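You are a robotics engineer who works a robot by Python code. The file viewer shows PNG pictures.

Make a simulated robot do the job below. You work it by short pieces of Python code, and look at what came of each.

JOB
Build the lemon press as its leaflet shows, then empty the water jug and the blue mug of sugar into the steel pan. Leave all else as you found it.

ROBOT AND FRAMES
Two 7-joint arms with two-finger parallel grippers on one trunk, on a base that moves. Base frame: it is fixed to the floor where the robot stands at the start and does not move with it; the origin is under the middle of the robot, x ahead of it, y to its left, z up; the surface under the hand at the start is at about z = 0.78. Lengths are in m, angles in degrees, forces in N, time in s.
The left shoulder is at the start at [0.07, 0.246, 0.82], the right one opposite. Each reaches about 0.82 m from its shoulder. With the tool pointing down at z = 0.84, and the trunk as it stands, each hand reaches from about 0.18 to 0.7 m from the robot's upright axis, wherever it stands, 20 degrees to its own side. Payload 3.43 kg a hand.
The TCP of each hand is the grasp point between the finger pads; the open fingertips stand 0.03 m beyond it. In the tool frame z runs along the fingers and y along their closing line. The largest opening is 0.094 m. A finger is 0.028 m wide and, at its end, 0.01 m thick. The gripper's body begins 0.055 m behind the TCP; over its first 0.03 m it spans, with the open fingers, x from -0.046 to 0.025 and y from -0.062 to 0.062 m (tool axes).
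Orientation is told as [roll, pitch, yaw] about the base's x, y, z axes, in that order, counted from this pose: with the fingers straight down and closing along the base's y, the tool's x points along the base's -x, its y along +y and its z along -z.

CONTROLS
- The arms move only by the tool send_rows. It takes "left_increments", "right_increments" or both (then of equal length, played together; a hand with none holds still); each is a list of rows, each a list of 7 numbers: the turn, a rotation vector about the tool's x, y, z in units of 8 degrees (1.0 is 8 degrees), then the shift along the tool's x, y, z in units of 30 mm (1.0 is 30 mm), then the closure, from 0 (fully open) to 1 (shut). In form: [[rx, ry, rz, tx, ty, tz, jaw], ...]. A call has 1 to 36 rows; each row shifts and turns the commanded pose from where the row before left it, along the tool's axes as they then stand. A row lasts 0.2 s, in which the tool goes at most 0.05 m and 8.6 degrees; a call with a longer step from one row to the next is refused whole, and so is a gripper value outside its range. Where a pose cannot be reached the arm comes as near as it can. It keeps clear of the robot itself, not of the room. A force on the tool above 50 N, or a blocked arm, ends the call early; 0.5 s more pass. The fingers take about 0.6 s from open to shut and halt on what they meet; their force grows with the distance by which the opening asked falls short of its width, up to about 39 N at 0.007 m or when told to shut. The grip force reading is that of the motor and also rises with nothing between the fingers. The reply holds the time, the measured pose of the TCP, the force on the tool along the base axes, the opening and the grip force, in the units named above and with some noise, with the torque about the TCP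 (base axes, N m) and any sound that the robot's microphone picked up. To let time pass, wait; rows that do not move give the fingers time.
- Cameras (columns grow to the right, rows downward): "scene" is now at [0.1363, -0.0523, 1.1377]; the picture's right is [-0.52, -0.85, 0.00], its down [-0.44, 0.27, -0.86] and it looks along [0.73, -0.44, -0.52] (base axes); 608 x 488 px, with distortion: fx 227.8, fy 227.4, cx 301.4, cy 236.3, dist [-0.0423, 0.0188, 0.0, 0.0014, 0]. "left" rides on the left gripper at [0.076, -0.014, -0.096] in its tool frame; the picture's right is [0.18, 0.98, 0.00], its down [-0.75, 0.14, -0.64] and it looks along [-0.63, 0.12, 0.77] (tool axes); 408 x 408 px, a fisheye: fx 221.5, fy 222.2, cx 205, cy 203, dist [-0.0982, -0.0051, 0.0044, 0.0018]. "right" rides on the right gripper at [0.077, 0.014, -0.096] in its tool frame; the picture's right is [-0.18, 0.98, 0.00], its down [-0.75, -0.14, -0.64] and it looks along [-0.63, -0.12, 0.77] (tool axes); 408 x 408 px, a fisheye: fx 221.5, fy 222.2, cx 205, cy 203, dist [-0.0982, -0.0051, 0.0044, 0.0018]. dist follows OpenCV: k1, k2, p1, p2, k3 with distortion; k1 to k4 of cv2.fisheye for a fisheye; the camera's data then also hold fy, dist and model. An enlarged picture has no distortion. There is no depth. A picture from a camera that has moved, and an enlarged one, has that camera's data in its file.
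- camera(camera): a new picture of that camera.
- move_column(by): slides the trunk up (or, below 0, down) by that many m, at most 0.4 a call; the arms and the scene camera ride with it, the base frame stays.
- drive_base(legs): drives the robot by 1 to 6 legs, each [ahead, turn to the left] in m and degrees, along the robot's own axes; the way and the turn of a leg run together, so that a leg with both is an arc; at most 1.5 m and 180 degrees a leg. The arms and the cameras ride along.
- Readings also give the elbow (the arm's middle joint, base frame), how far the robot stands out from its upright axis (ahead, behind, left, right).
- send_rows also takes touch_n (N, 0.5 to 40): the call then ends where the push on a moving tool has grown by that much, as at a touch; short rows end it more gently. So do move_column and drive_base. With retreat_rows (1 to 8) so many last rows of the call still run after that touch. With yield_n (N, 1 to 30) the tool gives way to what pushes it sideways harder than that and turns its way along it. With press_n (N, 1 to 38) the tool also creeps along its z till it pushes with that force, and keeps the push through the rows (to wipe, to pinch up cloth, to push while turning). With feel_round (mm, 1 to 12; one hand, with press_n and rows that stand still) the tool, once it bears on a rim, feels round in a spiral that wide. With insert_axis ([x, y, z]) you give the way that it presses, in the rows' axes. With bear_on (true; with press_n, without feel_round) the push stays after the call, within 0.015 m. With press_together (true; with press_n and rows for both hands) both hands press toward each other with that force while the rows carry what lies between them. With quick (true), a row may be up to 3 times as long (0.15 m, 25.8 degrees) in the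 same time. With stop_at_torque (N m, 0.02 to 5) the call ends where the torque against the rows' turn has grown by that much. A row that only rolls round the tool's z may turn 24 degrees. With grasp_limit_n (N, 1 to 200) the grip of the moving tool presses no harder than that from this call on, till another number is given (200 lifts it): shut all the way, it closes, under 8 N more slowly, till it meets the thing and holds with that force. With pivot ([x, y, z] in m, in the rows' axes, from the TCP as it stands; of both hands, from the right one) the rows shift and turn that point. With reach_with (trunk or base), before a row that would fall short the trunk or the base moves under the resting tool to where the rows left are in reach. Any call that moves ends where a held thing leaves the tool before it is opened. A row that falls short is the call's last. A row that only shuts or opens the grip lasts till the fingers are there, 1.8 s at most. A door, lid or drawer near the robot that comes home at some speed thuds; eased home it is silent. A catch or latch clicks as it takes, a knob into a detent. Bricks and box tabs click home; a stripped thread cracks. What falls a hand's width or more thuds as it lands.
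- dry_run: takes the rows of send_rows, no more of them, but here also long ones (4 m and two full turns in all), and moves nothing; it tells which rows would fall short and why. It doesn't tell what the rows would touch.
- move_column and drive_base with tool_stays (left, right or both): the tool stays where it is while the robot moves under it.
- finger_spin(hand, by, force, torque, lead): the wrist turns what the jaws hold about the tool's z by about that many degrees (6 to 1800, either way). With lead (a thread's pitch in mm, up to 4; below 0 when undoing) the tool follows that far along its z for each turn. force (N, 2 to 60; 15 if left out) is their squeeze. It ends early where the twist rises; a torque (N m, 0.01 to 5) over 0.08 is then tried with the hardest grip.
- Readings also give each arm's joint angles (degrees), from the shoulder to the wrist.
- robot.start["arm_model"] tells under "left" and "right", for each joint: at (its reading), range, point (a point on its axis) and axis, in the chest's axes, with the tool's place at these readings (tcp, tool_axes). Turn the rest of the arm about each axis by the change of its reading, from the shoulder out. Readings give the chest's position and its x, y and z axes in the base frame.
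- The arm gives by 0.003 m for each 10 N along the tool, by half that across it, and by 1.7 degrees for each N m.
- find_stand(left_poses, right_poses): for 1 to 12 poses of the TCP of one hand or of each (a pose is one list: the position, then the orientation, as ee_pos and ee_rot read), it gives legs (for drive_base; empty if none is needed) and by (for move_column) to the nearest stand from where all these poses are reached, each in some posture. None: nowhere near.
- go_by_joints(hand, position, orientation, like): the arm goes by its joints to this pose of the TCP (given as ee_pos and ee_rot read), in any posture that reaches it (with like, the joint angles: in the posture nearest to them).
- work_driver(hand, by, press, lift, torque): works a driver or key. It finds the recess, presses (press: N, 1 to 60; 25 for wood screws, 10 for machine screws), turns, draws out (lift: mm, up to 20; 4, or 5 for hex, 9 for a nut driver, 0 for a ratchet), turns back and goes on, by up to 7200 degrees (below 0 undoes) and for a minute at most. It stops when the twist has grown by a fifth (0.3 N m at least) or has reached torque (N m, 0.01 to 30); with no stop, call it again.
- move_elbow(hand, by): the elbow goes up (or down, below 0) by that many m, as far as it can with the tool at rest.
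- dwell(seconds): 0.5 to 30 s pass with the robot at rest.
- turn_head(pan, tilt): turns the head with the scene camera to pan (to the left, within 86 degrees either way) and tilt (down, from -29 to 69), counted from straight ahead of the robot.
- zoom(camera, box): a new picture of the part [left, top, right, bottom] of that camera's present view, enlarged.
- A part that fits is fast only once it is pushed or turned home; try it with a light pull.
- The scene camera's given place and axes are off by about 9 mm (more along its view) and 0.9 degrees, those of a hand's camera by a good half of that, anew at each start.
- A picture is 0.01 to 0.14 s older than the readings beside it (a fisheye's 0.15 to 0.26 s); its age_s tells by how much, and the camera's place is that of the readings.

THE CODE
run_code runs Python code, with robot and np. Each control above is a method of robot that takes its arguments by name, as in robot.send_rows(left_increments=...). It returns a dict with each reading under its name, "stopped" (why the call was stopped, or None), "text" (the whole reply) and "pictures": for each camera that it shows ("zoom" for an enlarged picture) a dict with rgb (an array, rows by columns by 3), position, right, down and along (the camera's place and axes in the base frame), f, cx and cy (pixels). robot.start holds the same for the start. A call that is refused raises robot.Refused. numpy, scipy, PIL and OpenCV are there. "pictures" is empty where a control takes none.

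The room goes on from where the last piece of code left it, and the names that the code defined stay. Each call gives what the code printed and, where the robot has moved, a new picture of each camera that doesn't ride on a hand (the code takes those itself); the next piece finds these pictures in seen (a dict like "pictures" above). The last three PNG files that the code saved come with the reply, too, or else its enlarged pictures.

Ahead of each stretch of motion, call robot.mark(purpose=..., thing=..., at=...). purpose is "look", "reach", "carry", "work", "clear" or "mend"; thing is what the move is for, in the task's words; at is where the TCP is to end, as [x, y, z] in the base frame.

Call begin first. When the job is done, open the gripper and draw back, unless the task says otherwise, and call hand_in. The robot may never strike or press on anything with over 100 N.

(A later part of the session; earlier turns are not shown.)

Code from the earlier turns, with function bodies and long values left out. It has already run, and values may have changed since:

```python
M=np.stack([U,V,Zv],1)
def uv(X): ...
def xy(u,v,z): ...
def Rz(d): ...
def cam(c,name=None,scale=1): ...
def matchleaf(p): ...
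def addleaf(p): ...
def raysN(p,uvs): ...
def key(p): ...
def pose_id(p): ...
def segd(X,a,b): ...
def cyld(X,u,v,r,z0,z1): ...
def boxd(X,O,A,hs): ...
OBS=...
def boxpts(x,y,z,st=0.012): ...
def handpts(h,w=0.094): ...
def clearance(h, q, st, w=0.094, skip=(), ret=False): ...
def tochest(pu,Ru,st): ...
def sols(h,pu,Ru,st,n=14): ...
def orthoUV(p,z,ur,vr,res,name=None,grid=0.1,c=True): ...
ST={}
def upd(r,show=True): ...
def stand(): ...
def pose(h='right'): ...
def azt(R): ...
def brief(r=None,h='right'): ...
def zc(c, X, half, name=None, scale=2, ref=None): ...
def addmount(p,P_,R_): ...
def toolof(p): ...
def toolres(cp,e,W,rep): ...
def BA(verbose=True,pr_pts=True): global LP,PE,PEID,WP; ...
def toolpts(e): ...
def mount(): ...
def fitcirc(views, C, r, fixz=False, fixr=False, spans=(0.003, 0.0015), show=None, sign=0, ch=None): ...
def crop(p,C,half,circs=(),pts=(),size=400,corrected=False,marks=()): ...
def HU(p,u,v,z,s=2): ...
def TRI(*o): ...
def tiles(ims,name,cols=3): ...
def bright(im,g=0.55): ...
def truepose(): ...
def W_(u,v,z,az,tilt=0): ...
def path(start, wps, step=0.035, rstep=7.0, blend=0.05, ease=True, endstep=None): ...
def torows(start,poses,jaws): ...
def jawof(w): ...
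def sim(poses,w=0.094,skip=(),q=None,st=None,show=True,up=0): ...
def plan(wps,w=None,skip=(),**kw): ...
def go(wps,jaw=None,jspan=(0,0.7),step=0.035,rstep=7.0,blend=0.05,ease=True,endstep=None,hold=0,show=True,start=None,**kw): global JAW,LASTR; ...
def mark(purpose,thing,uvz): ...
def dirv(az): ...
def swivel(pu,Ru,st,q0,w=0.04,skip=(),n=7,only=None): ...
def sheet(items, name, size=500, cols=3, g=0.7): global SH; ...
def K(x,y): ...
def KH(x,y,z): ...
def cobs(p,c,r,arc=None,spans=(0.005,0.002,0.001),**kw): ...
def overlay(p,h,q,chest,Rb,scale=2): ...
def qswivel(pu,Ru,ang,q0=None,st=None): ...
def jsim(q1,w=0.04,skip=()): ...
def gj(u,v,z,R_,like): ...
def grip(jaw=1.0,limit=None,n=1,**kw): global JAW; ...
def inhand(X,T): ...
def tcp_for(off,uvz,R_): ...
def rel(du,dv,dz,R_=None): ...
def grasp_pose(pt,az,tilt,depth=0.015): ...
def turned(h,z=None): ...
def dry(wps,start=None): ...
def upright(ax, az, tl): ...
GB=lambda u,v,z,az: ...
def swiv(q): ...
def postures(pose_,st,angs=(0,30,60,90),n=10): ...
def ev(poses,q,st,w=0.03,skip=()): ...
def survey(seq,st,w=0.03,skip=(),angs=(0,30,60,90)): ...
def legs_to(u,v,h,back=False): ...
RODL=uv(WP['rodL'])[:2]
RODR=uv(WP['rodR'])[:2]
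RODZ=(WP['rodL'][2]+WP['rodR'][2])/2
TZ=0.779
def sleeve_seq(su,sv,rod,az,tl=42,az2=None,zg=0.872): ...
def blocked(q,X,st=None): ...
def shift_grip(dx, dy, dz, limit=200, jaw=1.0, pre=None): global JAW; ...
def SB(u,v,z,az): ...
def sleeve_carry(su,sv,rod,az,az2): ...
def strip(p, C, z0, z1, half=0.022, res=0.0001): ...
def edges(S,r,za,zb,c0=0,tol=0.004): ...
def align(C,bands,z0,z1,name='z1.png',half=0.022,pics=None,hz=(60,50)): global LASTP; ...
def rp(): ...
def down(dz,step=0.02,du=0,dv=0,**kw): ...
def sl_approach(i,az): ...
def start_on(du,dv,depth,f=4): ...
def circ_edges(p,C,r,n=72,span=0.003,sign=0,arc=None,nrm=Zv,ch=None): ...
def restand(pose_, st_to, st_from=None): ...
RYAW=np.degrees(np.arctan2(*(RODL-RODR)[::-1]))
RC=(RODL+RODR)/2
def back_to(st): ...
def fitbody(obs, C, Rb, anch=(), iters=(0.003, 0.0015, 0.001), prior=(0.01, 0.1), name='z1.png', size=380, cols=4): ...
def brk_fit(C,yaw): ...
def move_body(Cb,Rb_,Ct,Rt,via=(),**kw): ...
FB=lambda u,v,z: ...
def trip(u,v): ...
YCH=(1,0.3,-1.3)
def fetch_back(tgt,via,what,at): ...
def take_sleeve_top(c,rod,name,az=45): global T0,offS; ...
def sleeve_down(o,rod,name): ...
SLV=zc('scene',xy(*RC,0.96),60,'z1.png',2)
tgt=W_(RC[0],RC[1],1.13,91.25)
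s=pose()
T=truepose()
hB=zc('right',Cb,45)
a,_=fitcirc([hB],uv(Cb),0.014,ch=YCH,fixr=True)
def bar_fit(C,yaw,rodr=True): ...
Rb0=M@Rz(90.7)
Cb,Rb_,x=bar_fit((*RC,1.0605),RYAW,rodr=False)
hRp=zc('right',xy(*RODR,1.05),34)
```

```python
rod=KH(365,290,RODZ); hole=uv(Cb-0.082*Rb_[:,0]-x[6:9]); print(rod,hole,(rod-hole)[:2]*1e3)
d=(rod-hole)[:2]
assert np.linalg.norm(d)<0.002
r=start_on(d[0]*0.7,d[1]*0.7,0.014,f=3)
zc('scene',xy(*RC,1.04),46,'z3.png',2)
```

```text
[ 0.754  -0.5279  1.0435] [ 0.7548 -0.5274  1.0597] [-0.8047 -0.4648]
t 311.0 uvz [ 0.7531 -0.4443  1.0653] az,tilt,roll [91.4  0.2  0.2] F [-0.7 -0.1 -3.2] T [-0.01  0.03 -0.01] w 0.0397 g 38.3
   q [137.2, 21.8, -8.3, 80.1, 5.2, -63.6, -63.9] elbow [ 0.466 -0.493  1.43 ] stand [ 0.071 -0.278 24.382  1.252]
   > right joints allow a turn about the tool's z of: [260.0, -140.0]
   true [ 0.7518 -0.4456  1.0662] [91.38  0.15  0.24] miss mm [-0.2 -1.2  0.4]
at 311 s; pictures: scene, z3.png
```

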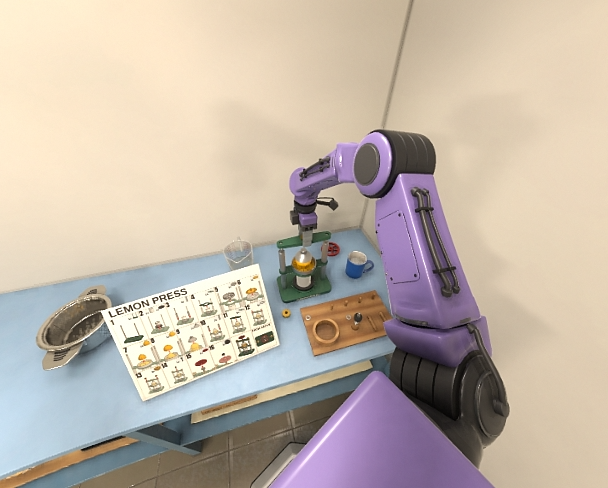

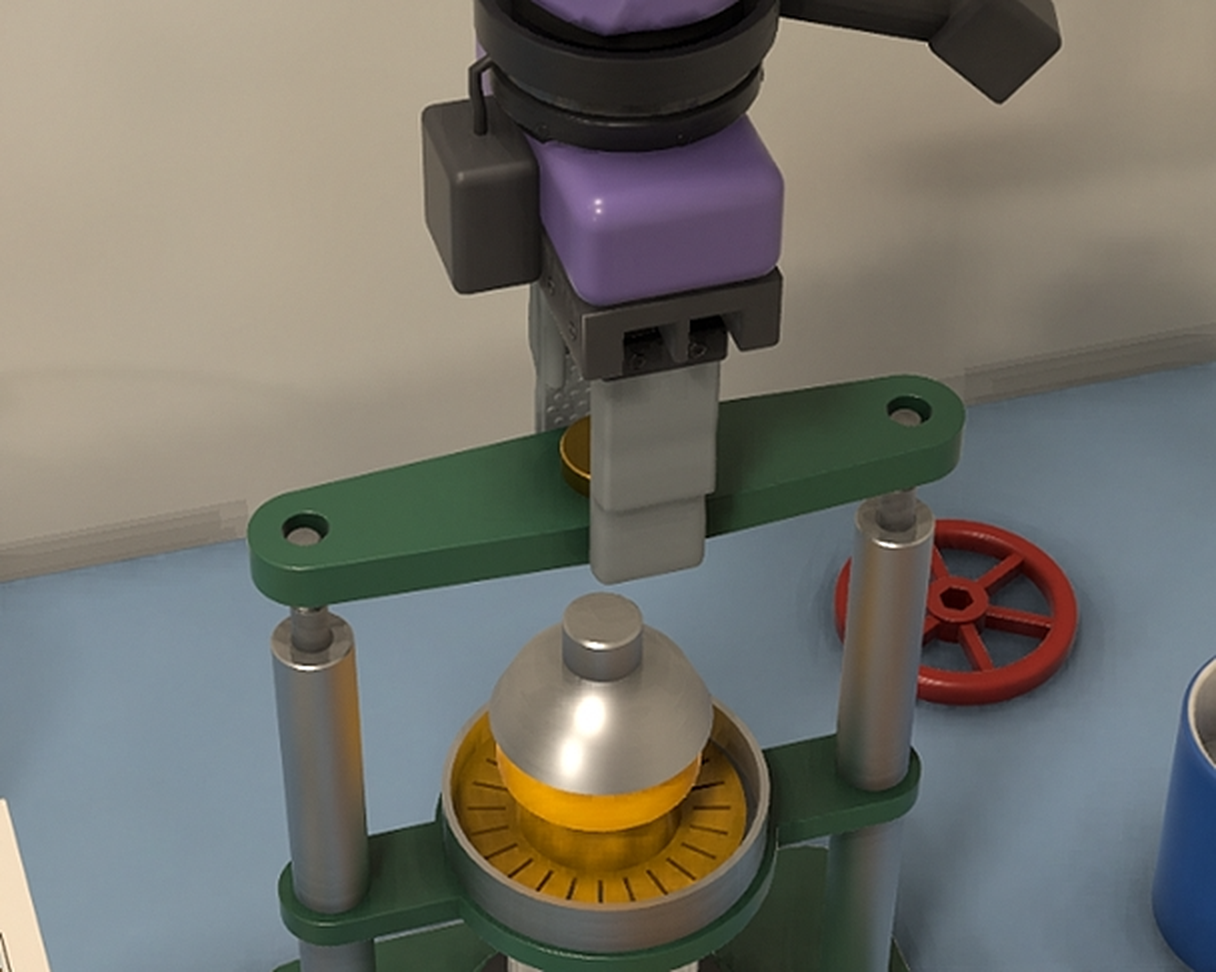

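```python
r=down(0.032,step=0.005,touch_n=5,ease=False)
zc('scene',xy(*RC,1.02),46,'z3.png',2)
```

```text
t 313.0 uvz [ 0.7522 -0.4439  1.0427] az,tilt,roll [91.4  0.2  0.3] F [ 0.5  0.4 -0.8] T [-0.02  0.02  0.  ] w 0.0397 g 39.1
   q [134.2, 22.4, -7.7, 79.9, 4.2, -60.5, -64.9] elbow [ 0.478 -0.491  1.415] stand [ 0.072 -0.277 24.382  1.252]
   STOPPED: stopped in row 7 (right hand): the force on the tool changed by as much as was asked; the commanded pose now lies on the row's line, as far along as the tool got
   > right joints allow a turn about the tool's z of: [270.0, -140.0]
   > stopped in row 7 (right hand): the force on the tool changed by as much as was asked; the commanded pose now lies on the row's line, as far along as the tool got
   true [ 0.7529 -0.4466  1.0436] [91.38  0.14  0.19] miss mm [-0.3 -2.3 10.3]
at 313 s; pictures: scene, z3.png
```

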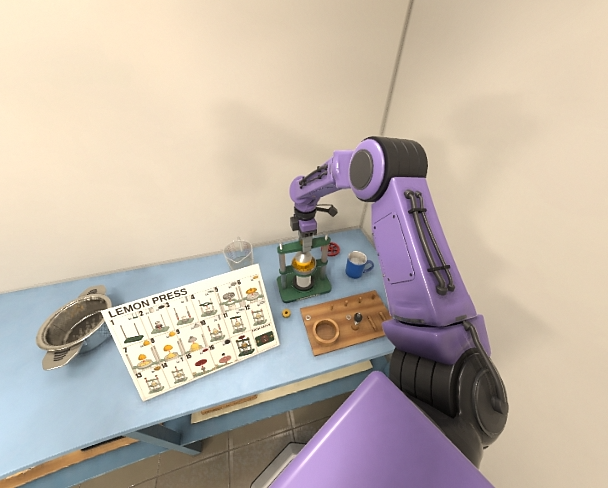

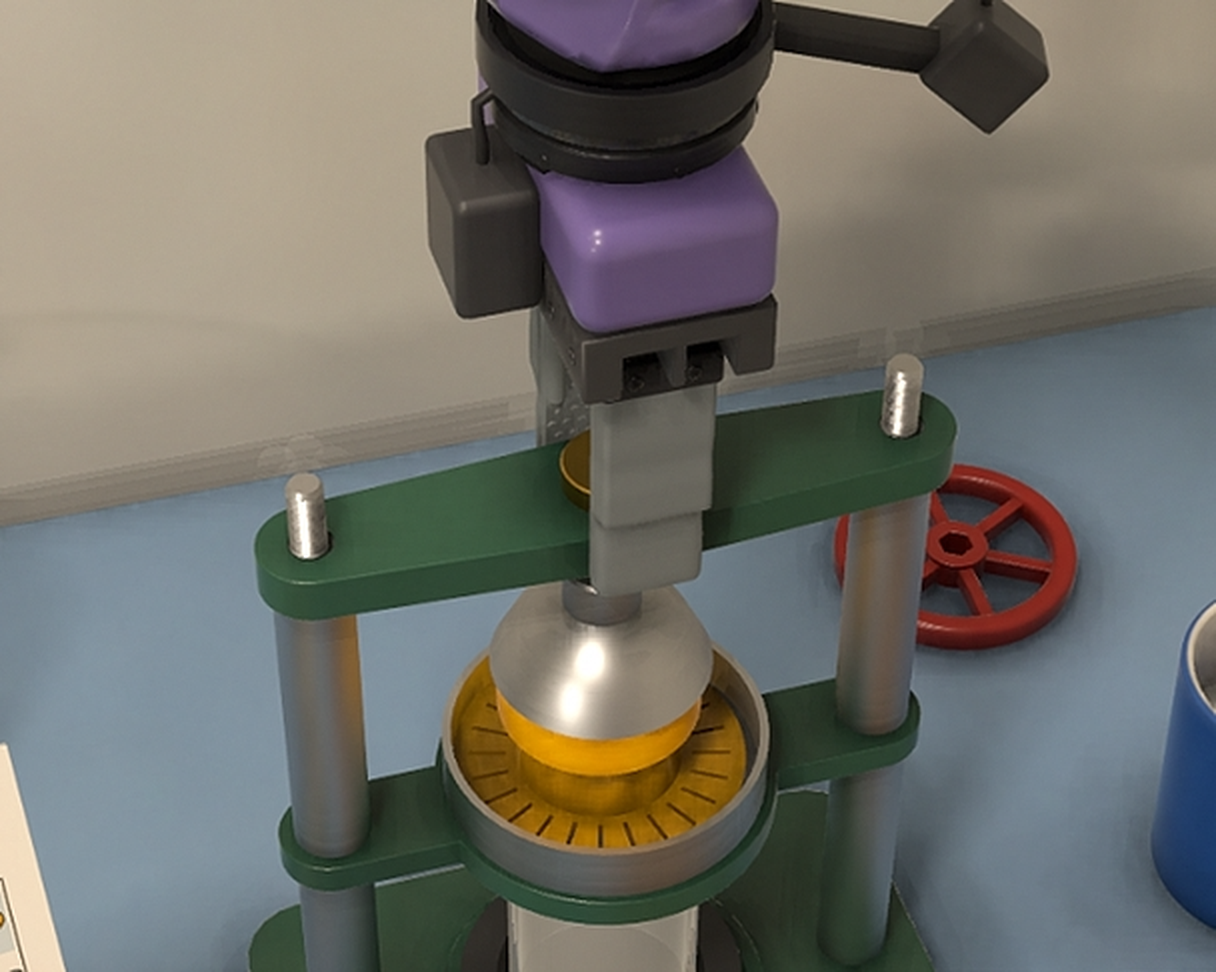

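```python
a,r_=fitcirc([(SLV,[(100,260)])],(*RODR,1.010),0.0105,fixr=True)
W1=(0.6022,-0.4196,0.790); W2=(0.5641,-0.5645,0.790)
w1s=zc('scene',xy(*W1),38); w2s=zc('scene',xy(*W2),38); w1r=zc('right',xy(*W1),34); w2r=zc('right',xy(*W2),34)
sheet([(SLV,(*RODR,1.01),0.025,[(*RODR,1.0115,0.0105)]),(SLV,(*RODL,1.01),0.025,[(*RODL,1.0115,0.0105)]),(w1s,W1,0.04,[(*W1,0.01)]),(w2s,W2,0.04,[(*W2,0.01)]),(w1r,W1,0.04,[(*W1,0.01)]),(w2r,W2,0.04,[(*W2,0.01)])],'z1.png')
TRAY=zc('scene',xy(0.56,-0.52,0.8),50,'z2.png',2)
```

```text
circle [ 0.7494 -0.5241  1.0124] dia 0.0210 n [25] med mm 0.18 inl 0.88
at 313 s; pictures: z1.png, z2.png
```

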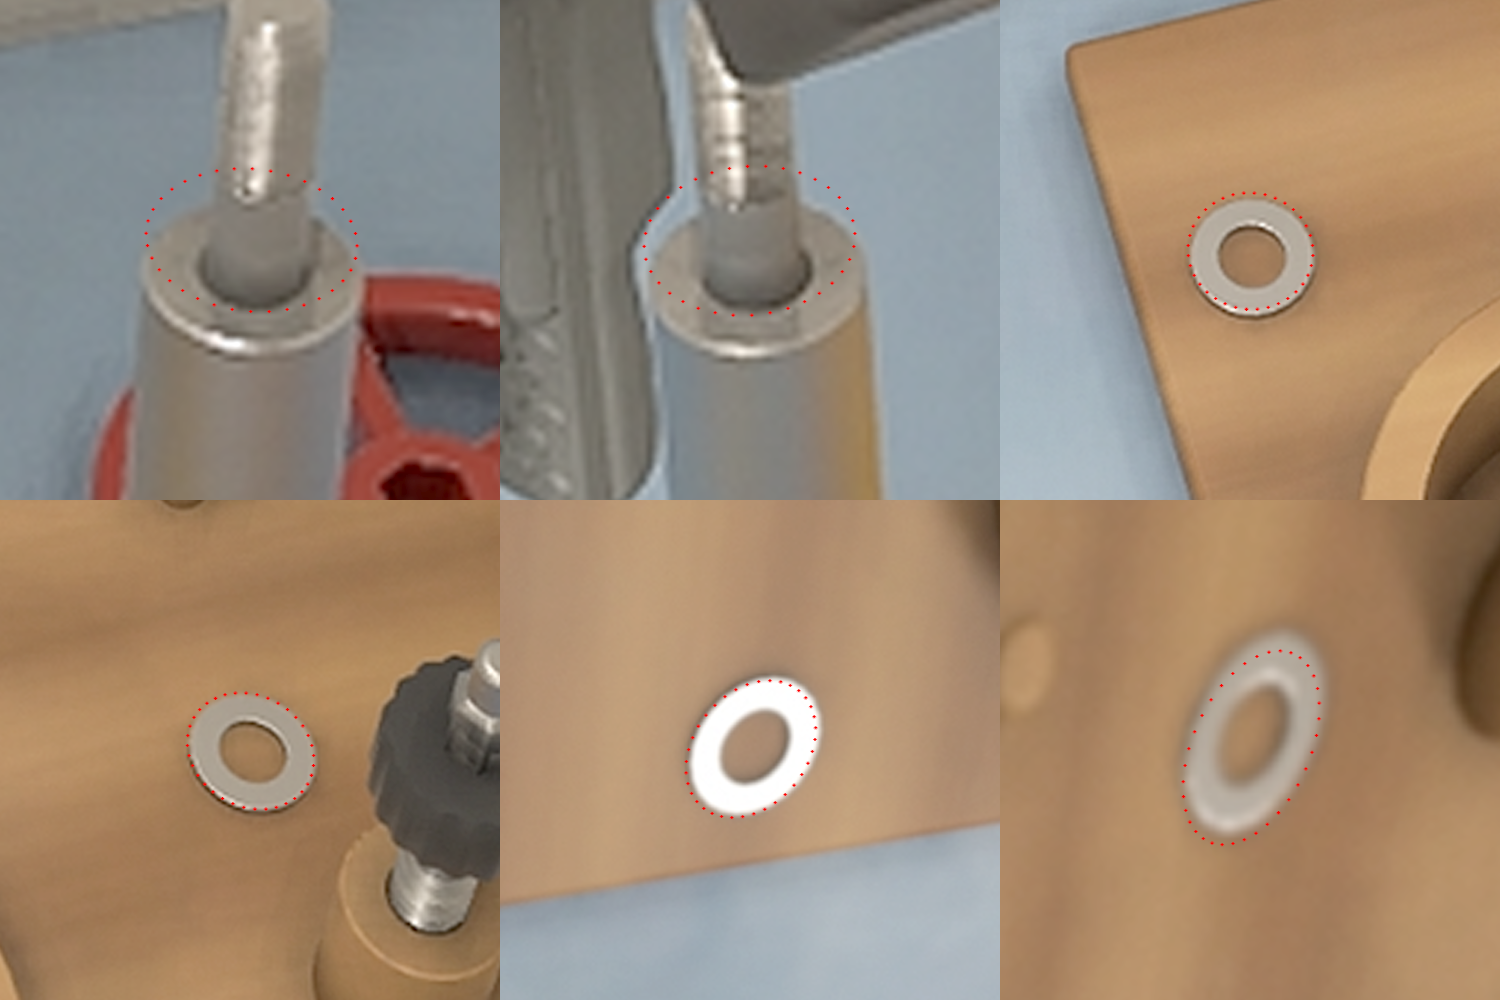

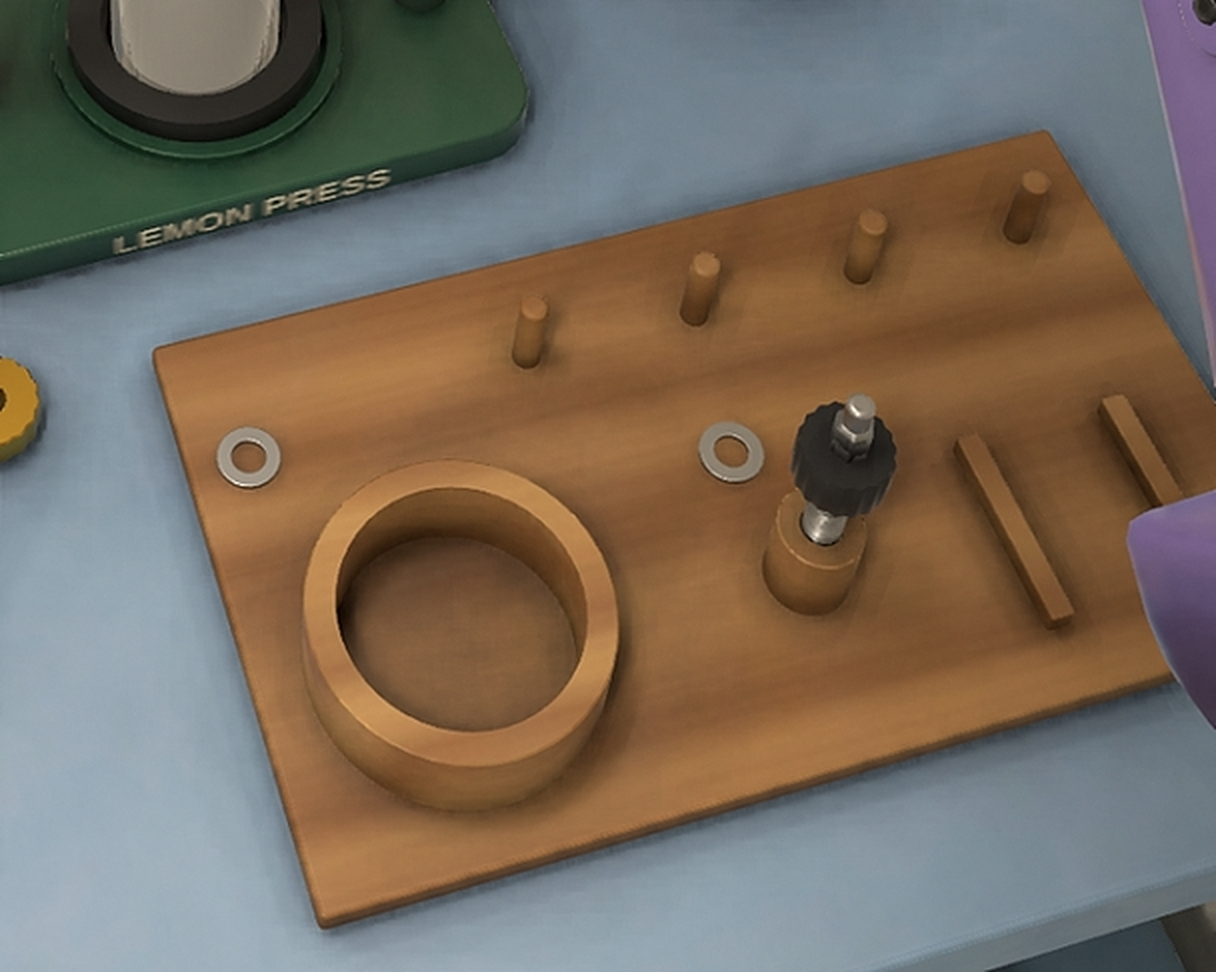

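```python
def bar_fit2(C,yaw,bushv=True):
    Rb=M@Rz(yaw); Cw=xy(*C); hR=Cw-0.082*Rb[:,0]
    hRp=zc('right',hR,40); bush=zc('right',Cw+[0,0,0.008],45); sA=zc('scene',Cw,46)
    k={}
    obs=[(sA,(0.082,0,0),0.015,[(40,130)],k),(sA,(-0.082,0,0),0.015,[(230,320)],k),(hRp,(-0.082,0,0),0.015,[(185,355)],k),(bush,(0,0,0.008),0.014,None,dict(ch=YCH))]
    an=[(sA,(*RODL,RODZ),0.004),(sA,(*RODR,RODZ),0.004),(hRp,(*RODR,RODZ),0.00375)]
    out=fitbody(obs,C,Rb,an,cols=4,size=380); return out,sA
(Cb,Rb_,x),sA=bar_fit2((*RC,1.0225),RYAW)
sheet([(sA,(*RODL,1.02),0.03,[(*RODL,uv(Cb)[2],0.015),(*RODL,uv(Cb)[2]-0.012,0.015),(*RODL,1.007,0.0105)]),(sA,(*RODR,1.02),0.03,[(*RODR,uv(Cb)[2],0.015),(*RODR,uv(Cb)[2]-0.012,0.015),(*RODR,1.007,0.0105)]),(SLV,(*RODR,1.02),0.03,[(*RODR,1.007,0.0105),(*RODR,RODZ,0.00375)])],'z2.png')
```

```text
body [ 0.7521 -0.445   1.022 ] normal lean deg (u,v) [0.63 0.09] yaw 91.3 cam shifts [-0.5  0.8 -1.6] [0.2 0.1 0.2] sd [0.3 0.2 0.5] [0.53 1.03 0.2 ]
at 313 s; pictures: z1.png, z2.png
```

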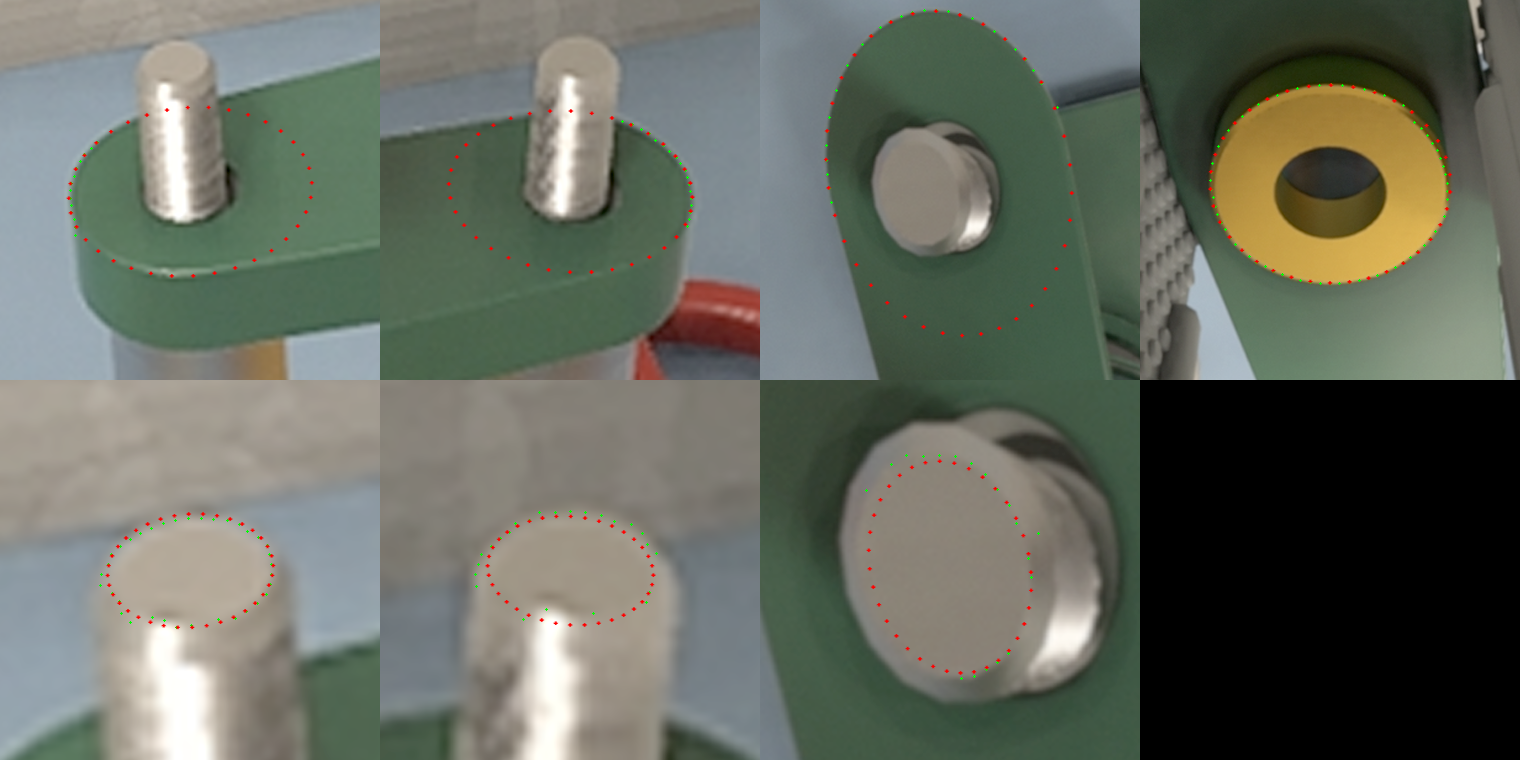

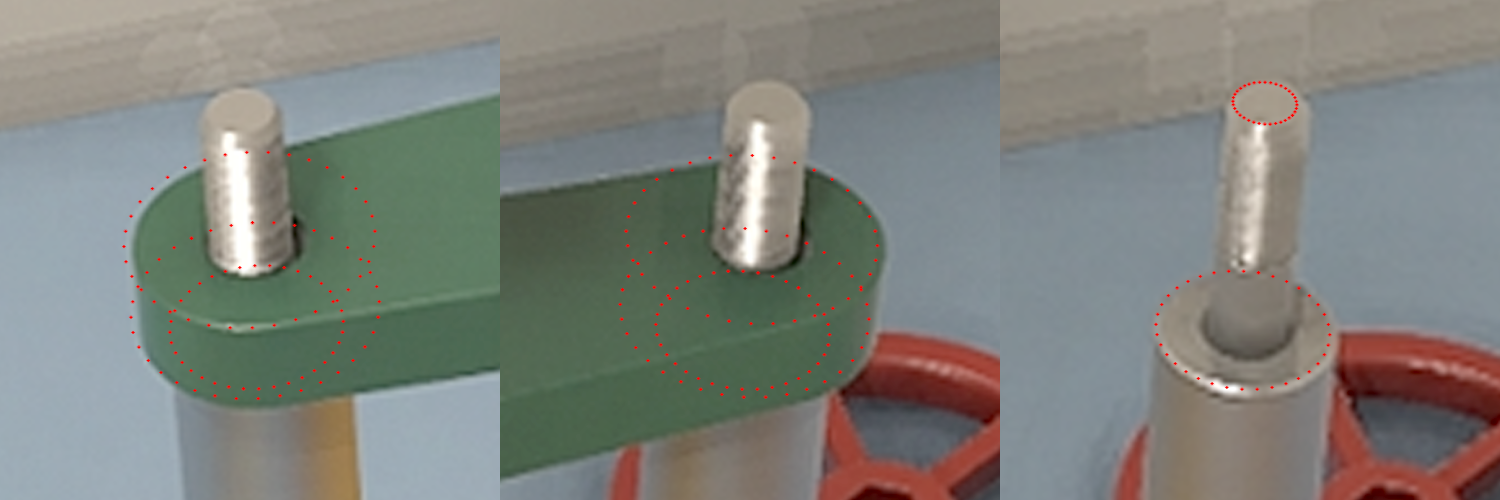

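```python
BARZ=1.021
OBS['bar']=lambda X: np.minimum(segd(X,(*RODL,1.012),(*RODR,1.012))-0.017,cyld(X,*RC,0.02,1.007,1.03))
OBS['funnel']=lambda X: cyld(X,0.526,-0.46,0.046,TZ,0.817)
a1,rw=fitcirc([w1s,w1r],W1,0.01); a2,rw2=fitcirc([w2s,w2r],W2,0.01)
b1,rh=fitcirc([w1s,w1r],W1,0.0053,spans=(0.002,0.001)); b2,rh=fitcirc([w2s,w2r],W2,0.0053,spans=(0.002,0.001))
s=pose()
w=[(s[0]+[0,0,0.045],s[1]),W_(0.64,-0.43,1.06,60),W_(0.602,-0.4196,0.93,30),W_(0.602,-0.4196,0.86,30)]
q=plan(w,w=0.056,blend=0.04)
q=sim(path(w[-1],[W_(0.602,-0.4196,0.819,30)]),0.036,q=q)
q=sim(path(W_(0.602,-0.4196,0.819,30),[W_(0.602,-0.4196,0.95,30),W_(0.66,-0.39,1.09,30),W_(*RODL,1.09,30),W_(*RODL,1.055,30)]),0.02,q=q,skip=('rodL',))
q=sim(path(W_(*RODL,1.055,30),[W_(*RODL,1.09,30),W_(0.66,-0.45,1.08,10),W_(0.575,-0.5645,0.96,-10),W_(0.5641,-0.5645,0.819,-10)]),0.036,q=q,skip=('rodL',))
```

```text
circle [ 0.6013 -0.4197  0.7895] dia 0.0197 n [72, 72] med mm 0.08 inl 1.00
circle [ 0.5639 -0.565   0.7896] dia 0.0198 n [72, 71] med mm 0.22 inl 0.71
circle [ 0.6013 -0.4197  0.7895] dia 0.0109 n [72, 72] med mm 0.08 inl 1.00
circle [ 0.5639 -0.565   0.7896] dia 0.0107 n [72, 56] med mm 0.14 inl 0.82
sim n 14 err 0.000 q [120.  11. -10. 107.  18. -15. -30.] elbow [ 0.498 -0.42   1.369] [('fing-bar', 0.008, 0), ('fing-funnel', 0.033, 13), ('fing-stack', 0.041, 0), ('body-stack', 0.049, 13)]
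dry: every row is in reach
sim n 3 err 0.000 q [112.  12.  -8. 102.  17. -12. -31.] elbow [ 0.512 -0.421  1.332] [('fing-funnel', 0.028, 2), ('body-bracket', 0.049, 0), ('body-stack', 0.049, 2), ('body-leaflet', 0.057, 1)]
sim n 14 err 0.000 q [130.   4. -14.  77.  28. -63.  -7.] elbow [ 0.465 -0.398  1.417] [('fing-bar', -0.004, 13), ('fing-slL', 0.018, 13), ('fing-funnel', 0.026, 0), ('body-bracket', 0.049, 0)]
sim n 16 err 0.000 q [118.  34. -19. 108.  23.  -7. -24.] elbow [ 0.507 -0.537  1.339] [('fing-spindle', 0.009, 15), ('body-spindle', 0.009, 15), ('fing-bar', 0.012, 0), ('fing-funnel', 0.03, 15)]
at 313 s; pictures: scene
```

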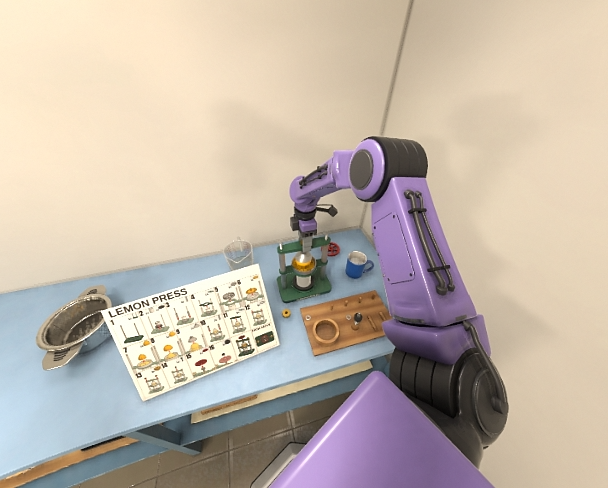

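```python
mark('clear','top bar',(0.752,-0.444,1.088))
grip(jawof(0.056))
W1=(0.6015,-0.4197,0.7895); W2=(0.564,-0.5648,0.7896)
mark('reach','washer',(W1[0],W1[1],0.819))
s=pose()
w=[(s[0]+[0,0,0.048],s[1]),W_(0.64,-0.43,1.07,60),W_(W1[0],W1[1],0.93,30),W_(W1[0],W1[1],0.835,30)]
go(w,jaw=jawof(0.032),jspan=(0.35,0.8),blend=0.03,step=0.04,endstep=0.005,hold=1)
def wfit(X,show='z1.png'):
    pr=zc('right',xy(*X),34); ps=zc('scene',xy(*X),38); T=truepose()
    a,r1=fitcirc([pr],X,0.0099,fixr=True,spans=(0.003,0.0012)); b,r2=fitcirc([pr],a,0.00535,fixr=True,spans=(0.0015,0.001))
    print('inhand',inhand(xy(*a),T).round(4),inhand(xy(*b),T).round(4))
    sheet([(pr,X,0.025,[(*a,0.0099),(*b,0.00535)]),(ps,X,0.04,[(*a,0.0099)])],show,size=600,cols=2)
    return a,b,T,pr,ps
a,b,T,pr,ps=wfit(W1)
```

```text
t 313.8 uvz [ 0.7511 -0.445   1.0424] az,tilt,roll [91.4  0.2  0.2] F [ 0.4 -0.4 -0.6] T [ 0.    0.02 -0.02] w 0.0558 g 0.0
   q [134.3, 22.4, -7.8, 80.2, 4.1, -60.2, -65.0] elbow [ 0.472 -0.491  1.418] stand [ 0.071 -0.277 24.382  1.252]
   > right joints allow a turn about the tool's z of: [270.0, -140.0]
t 317.3 uvz [ 0.6009 -0.4189  0.8354] az,tilt,roll [30.1 -0.3 -0.2] F [0.5 0.4 0.1] T [-0.02 -0.02  0.02] w 0.0317 g 0.0
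   q [115.4, 11.7, -8.5, 103.5, 15.9, -13.6, -28.6] elbow [ 0.507 -0.421  1.349] stand [ 0.071 -0.277 24.382  1.252]
   > right joints allow a turn about the tool's z of: [240.0, -220.0]
   true [ 0.6028 -0.4192  0.8357] [30.09 -0.22 -0.09] miss mm [1.3 0.5 0.7]
circle [ 0.6021 -0.4184  0.7901] dia 0.0198 n [72] med mm 0.03 inl 1.00
circle [ 0.6029 -0.4181  0.7884] dia 0.0107 n [72] med mm 0.02 inl 1.00
inhand [0.0001 0.0011 0.0456] [-0.0008  0.0009  0.0473]
at 317 s; pictures: scene, z1.png
```

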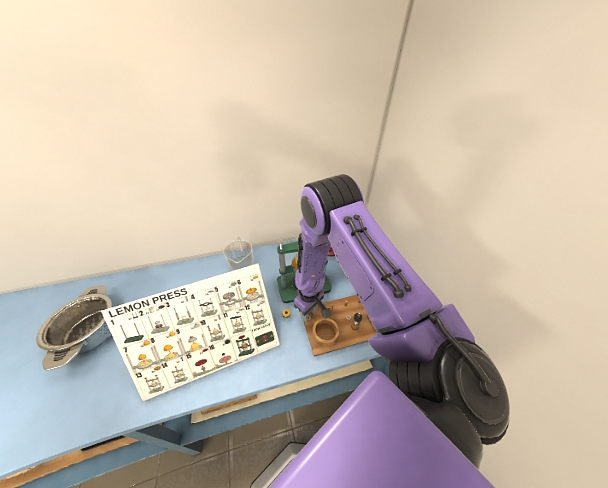

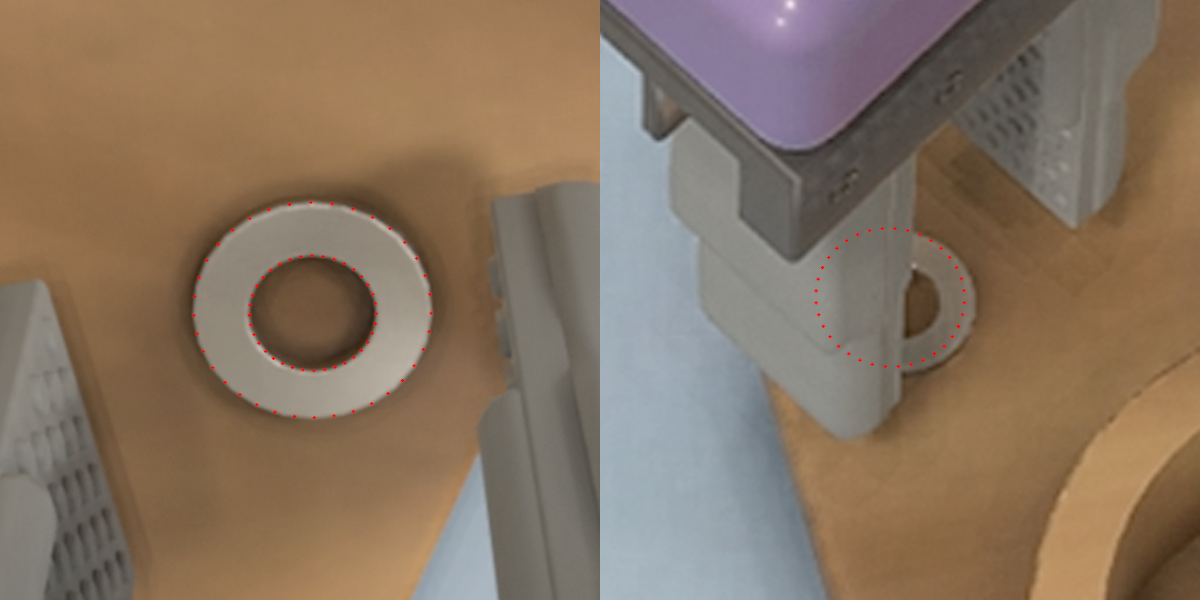

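```python
d=uv(T[1]@np.array([0,0.001,0]))
r=start_on(d[0],d[1],0.020,f=2)
a,b,T,pr,ps=wfit(W1)
```

```text
t 319.2 uvz [ 0.6002 -0.417   0.8211] az,tilt,roll [30.1 -0.3 -0.1] F [-0.2 -0.2  0.5] T [ 0.01 -0.03  0.03] w 0.0317 g 0.0
   q [112.5, 12.0, -7.6, 101.6, 15.6, -12.4, -28.8] elbow [ 0.511 -0.42   1.336] stand [ 0.071 -0.277 24.382  1.252]
   STOPPED: stopped in row 6 (right hand): the force on the tool changed by as much as was asked; the commanded pose now lies on the row's line, as far along as the tool got
   > right joints allow a turn about the tool's z of: [240.0, -220.0]
   > stopped in row 6 (right hand): the force on the tool changed by as much as was asked; the commanded pose now lies on the row's line, as far along as the tool got
   true [ 0.6001 -0.4177  0.8212] [30.01 -0.23 -0.06] miss mm [-0.4  0.3  5.8]
circle [ 0.6008 -0.4188  0.7919] dia 0.0198 n [72] med mm 0.03 inl 1.00
circle [ 0.6018 -0.4185  0.7902] dia 0.0107 n [72] med mm 0.02 inl 1.00
inhand [-0.0002 -0.0013  0.0293] [-0.0013 -0.0016  0.031 ]
at 319 s; pictures: scene, z1.png
```

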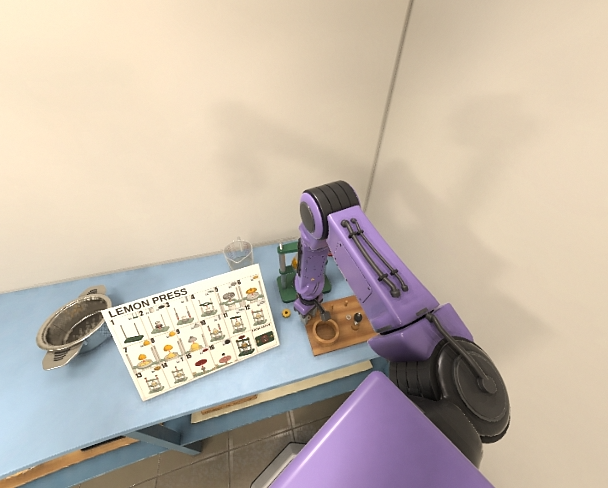

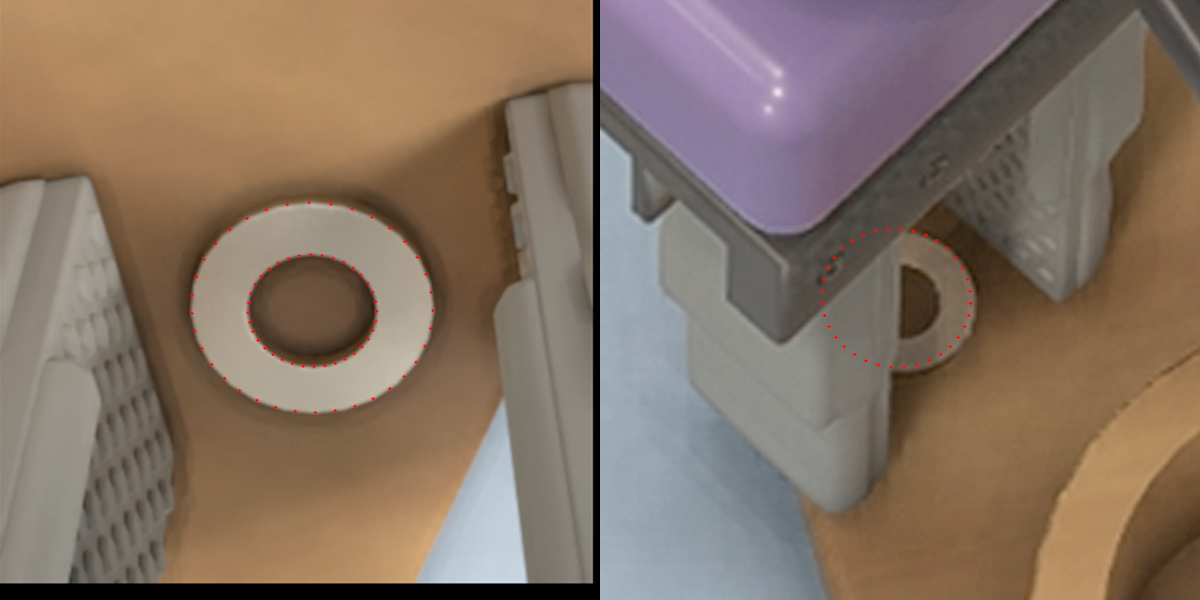

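```python
grip(1.0,15)
a,b,T,pr,ps=wfit(uv(T[0]+T[1]@np.array([0,0,0.0295])))
```

```text
t 320.9 uvz [ 0.6    -0.4175  0.8211] az,tilt,roll [30.1 -0.3 -0.1] F [ 0.2 -0.2  0. ] T [-0.02 -0.04 -0.04] w 0.0015 g 38.5
   q [112.5, 12.0, -7.6, 101.7, 15.6, -12.4, -28.8] elbow [ 0.511 -0.42   1.336] stand [ 0.071 -0.277 24.382  1.252]
   > right joints allow a turn about the tool's z of: [240.0, -220.0]
circle [ 0.5914 -0.4195  0.8052] dia 0.0198 n [35] med mm 0.34 inl 0.77
circle [ 0.5916 -0.4199  0.8046] dia 0.0107 n [38] med mm 0.28 inl 0.76
inhand [0.008  0.0031 0.0159] [0.008  0.0027 0.0166]
at 321 s; pictures: scene, z1.png
```

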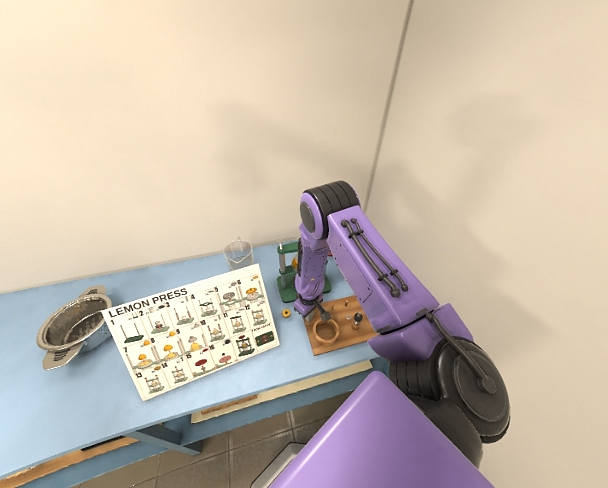

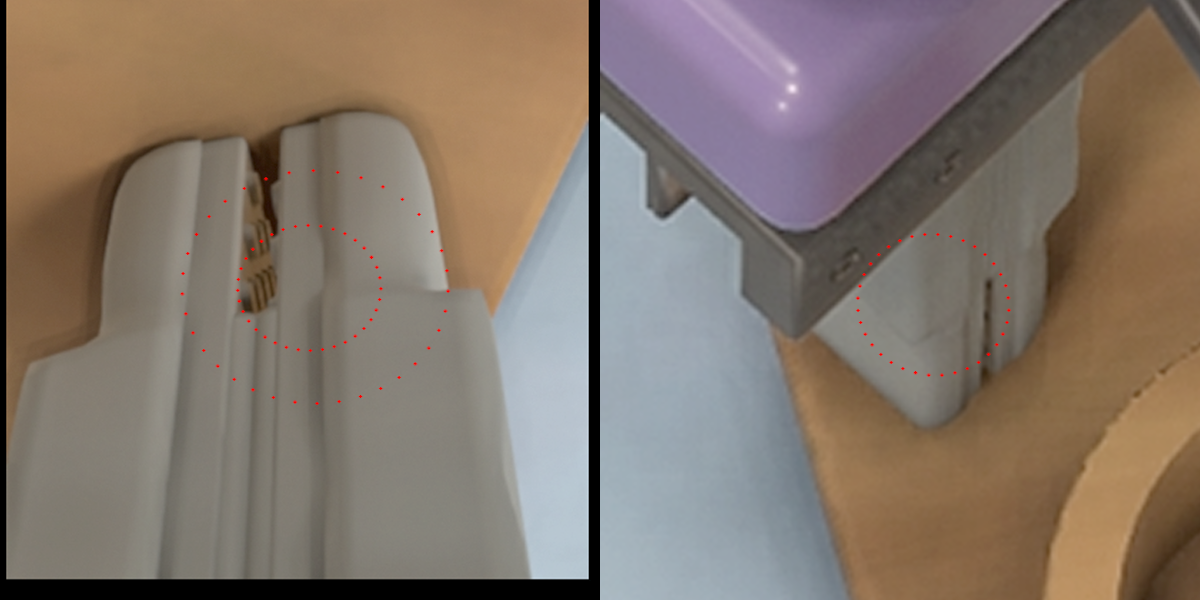

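```python
print(LASTR['text'][-300:])
p1=zc('right',T[0]+T[1]@np.array([0,0,0.02]),34,'z1.png',2)
p2=cam('right','z2.png',2)
p3=zc('scene',xy(0.60,-0.43,0.79),45,'z3.png',2)
print({k:v for k,v in ST.items() if 'sound' in k.lower()})
```

```text
[-0.033, -0.2843, 1.2523]
chest axes: [[0.9983, 0.059, -0.0003], [-0.059, 0.9983, 0.0], [0.0003, 0.0, 1.0]]
head pan, tilt: [-39.9, 41.9]
stopped in row 6 (right hand): the force on the tool changed by as much as was asked; the commanded pose now lies on the row's line, as far along as the tool got
{}
at 321 s; pictures: z1.png, z2.png, z3.png
```

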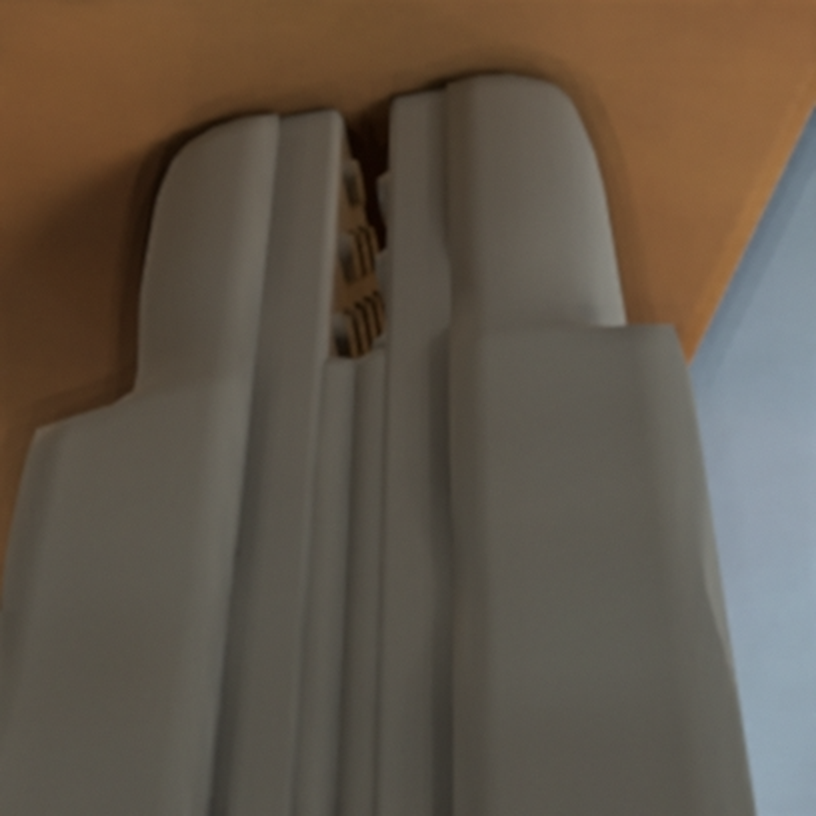

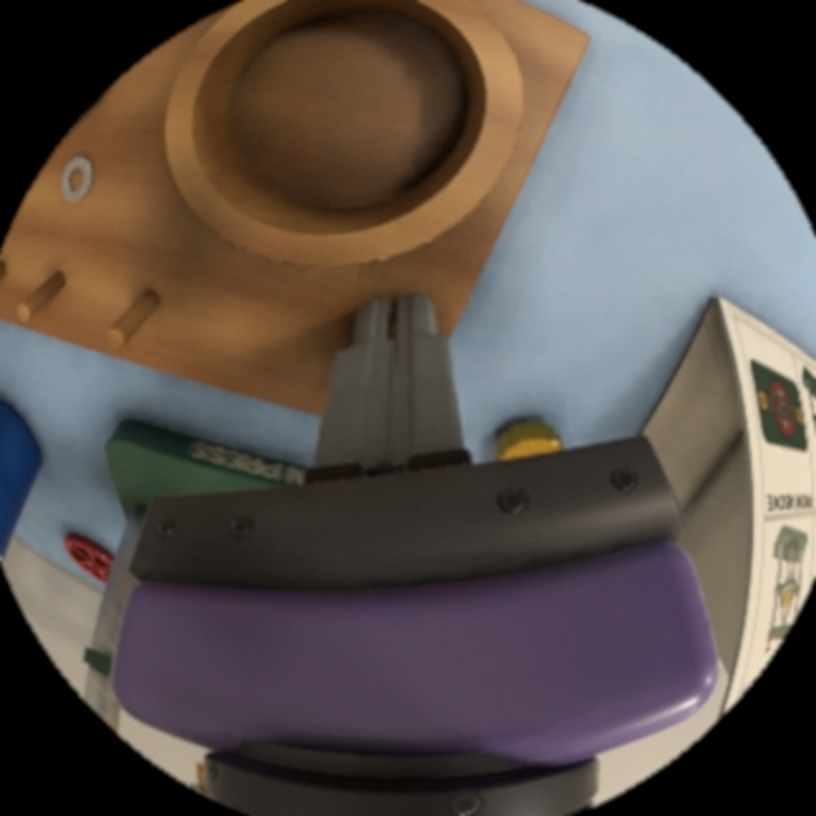

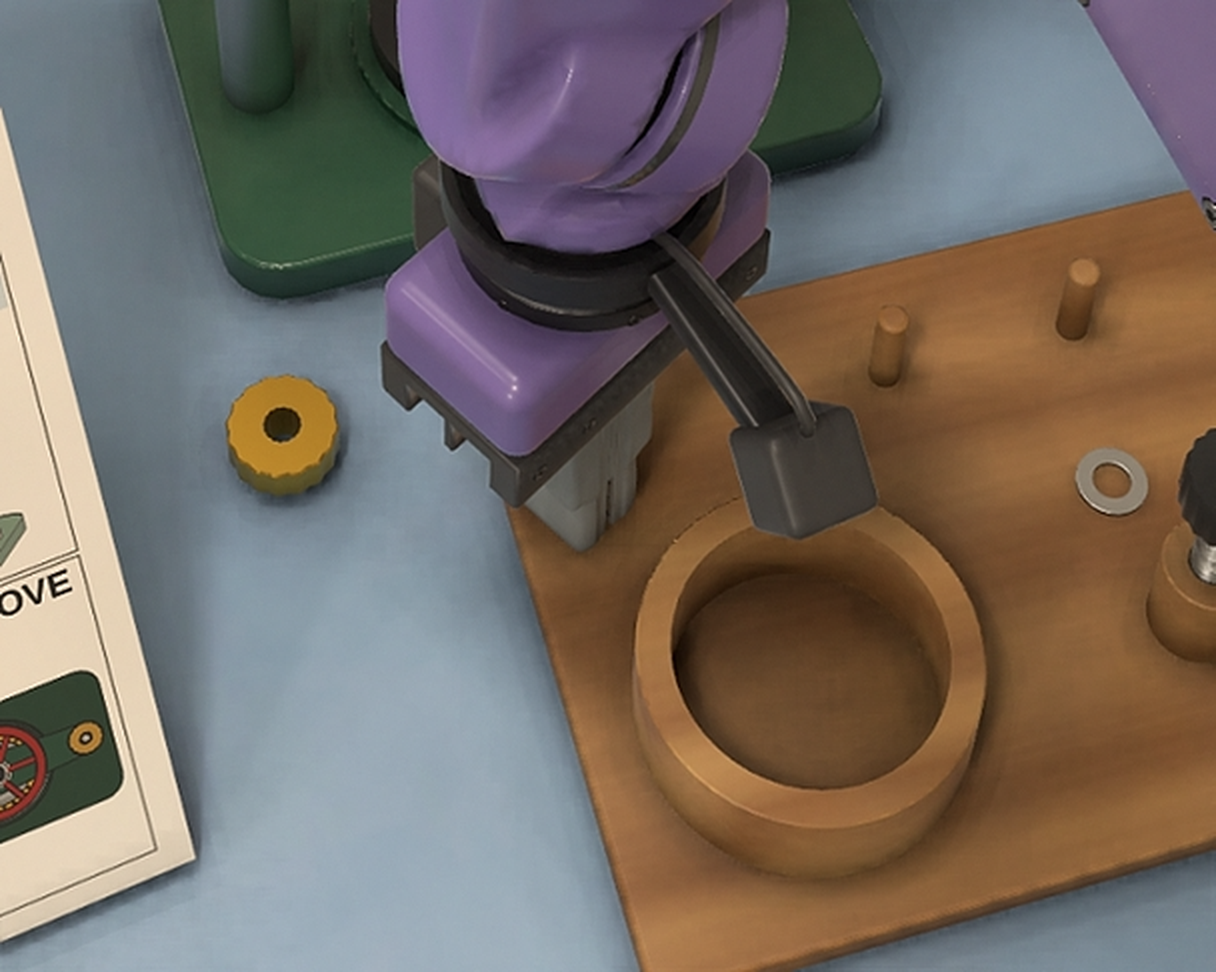

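```python
mark('mend','washer',(W1[0],W1[1],0.819))
grip(jawof(0.032))
a,b,T,pr,ps=wfit(W1)
```

```text
t 321.9 uvz [ 0.6    -0.4174  0.8211] az,tilt,roll [30.1 -0.3 -0.1] F [ 1.4 -0.5  0.7] T [ 0.05 -0.04  0.01] w 0.032 g 0.2
   q [112.5, 12.0, -7.6, 101.6, 15.6, -12.4, -28.8] elbow [ 0.511 -0.42   1.336] stand [ 0.071 -0.277 24.382  1.252]
   > right joints allow a turn about the tool's z of: [240.0, -220.0]
circle [ 0.6001 -0.4206  0.7907] dia 0.0198 n [62] med mm 0.36 inl 0.68
circle [ 0.5971 -0.4216  0.7955] dia 0.0107 n [51] med mm 0.26 inl 0.71
inhand [ 0.0011 -0.0022  0.0305] [ 0.0042 -0.0015  0.0257]
at 322 s; pictures: scene, z1.png
```

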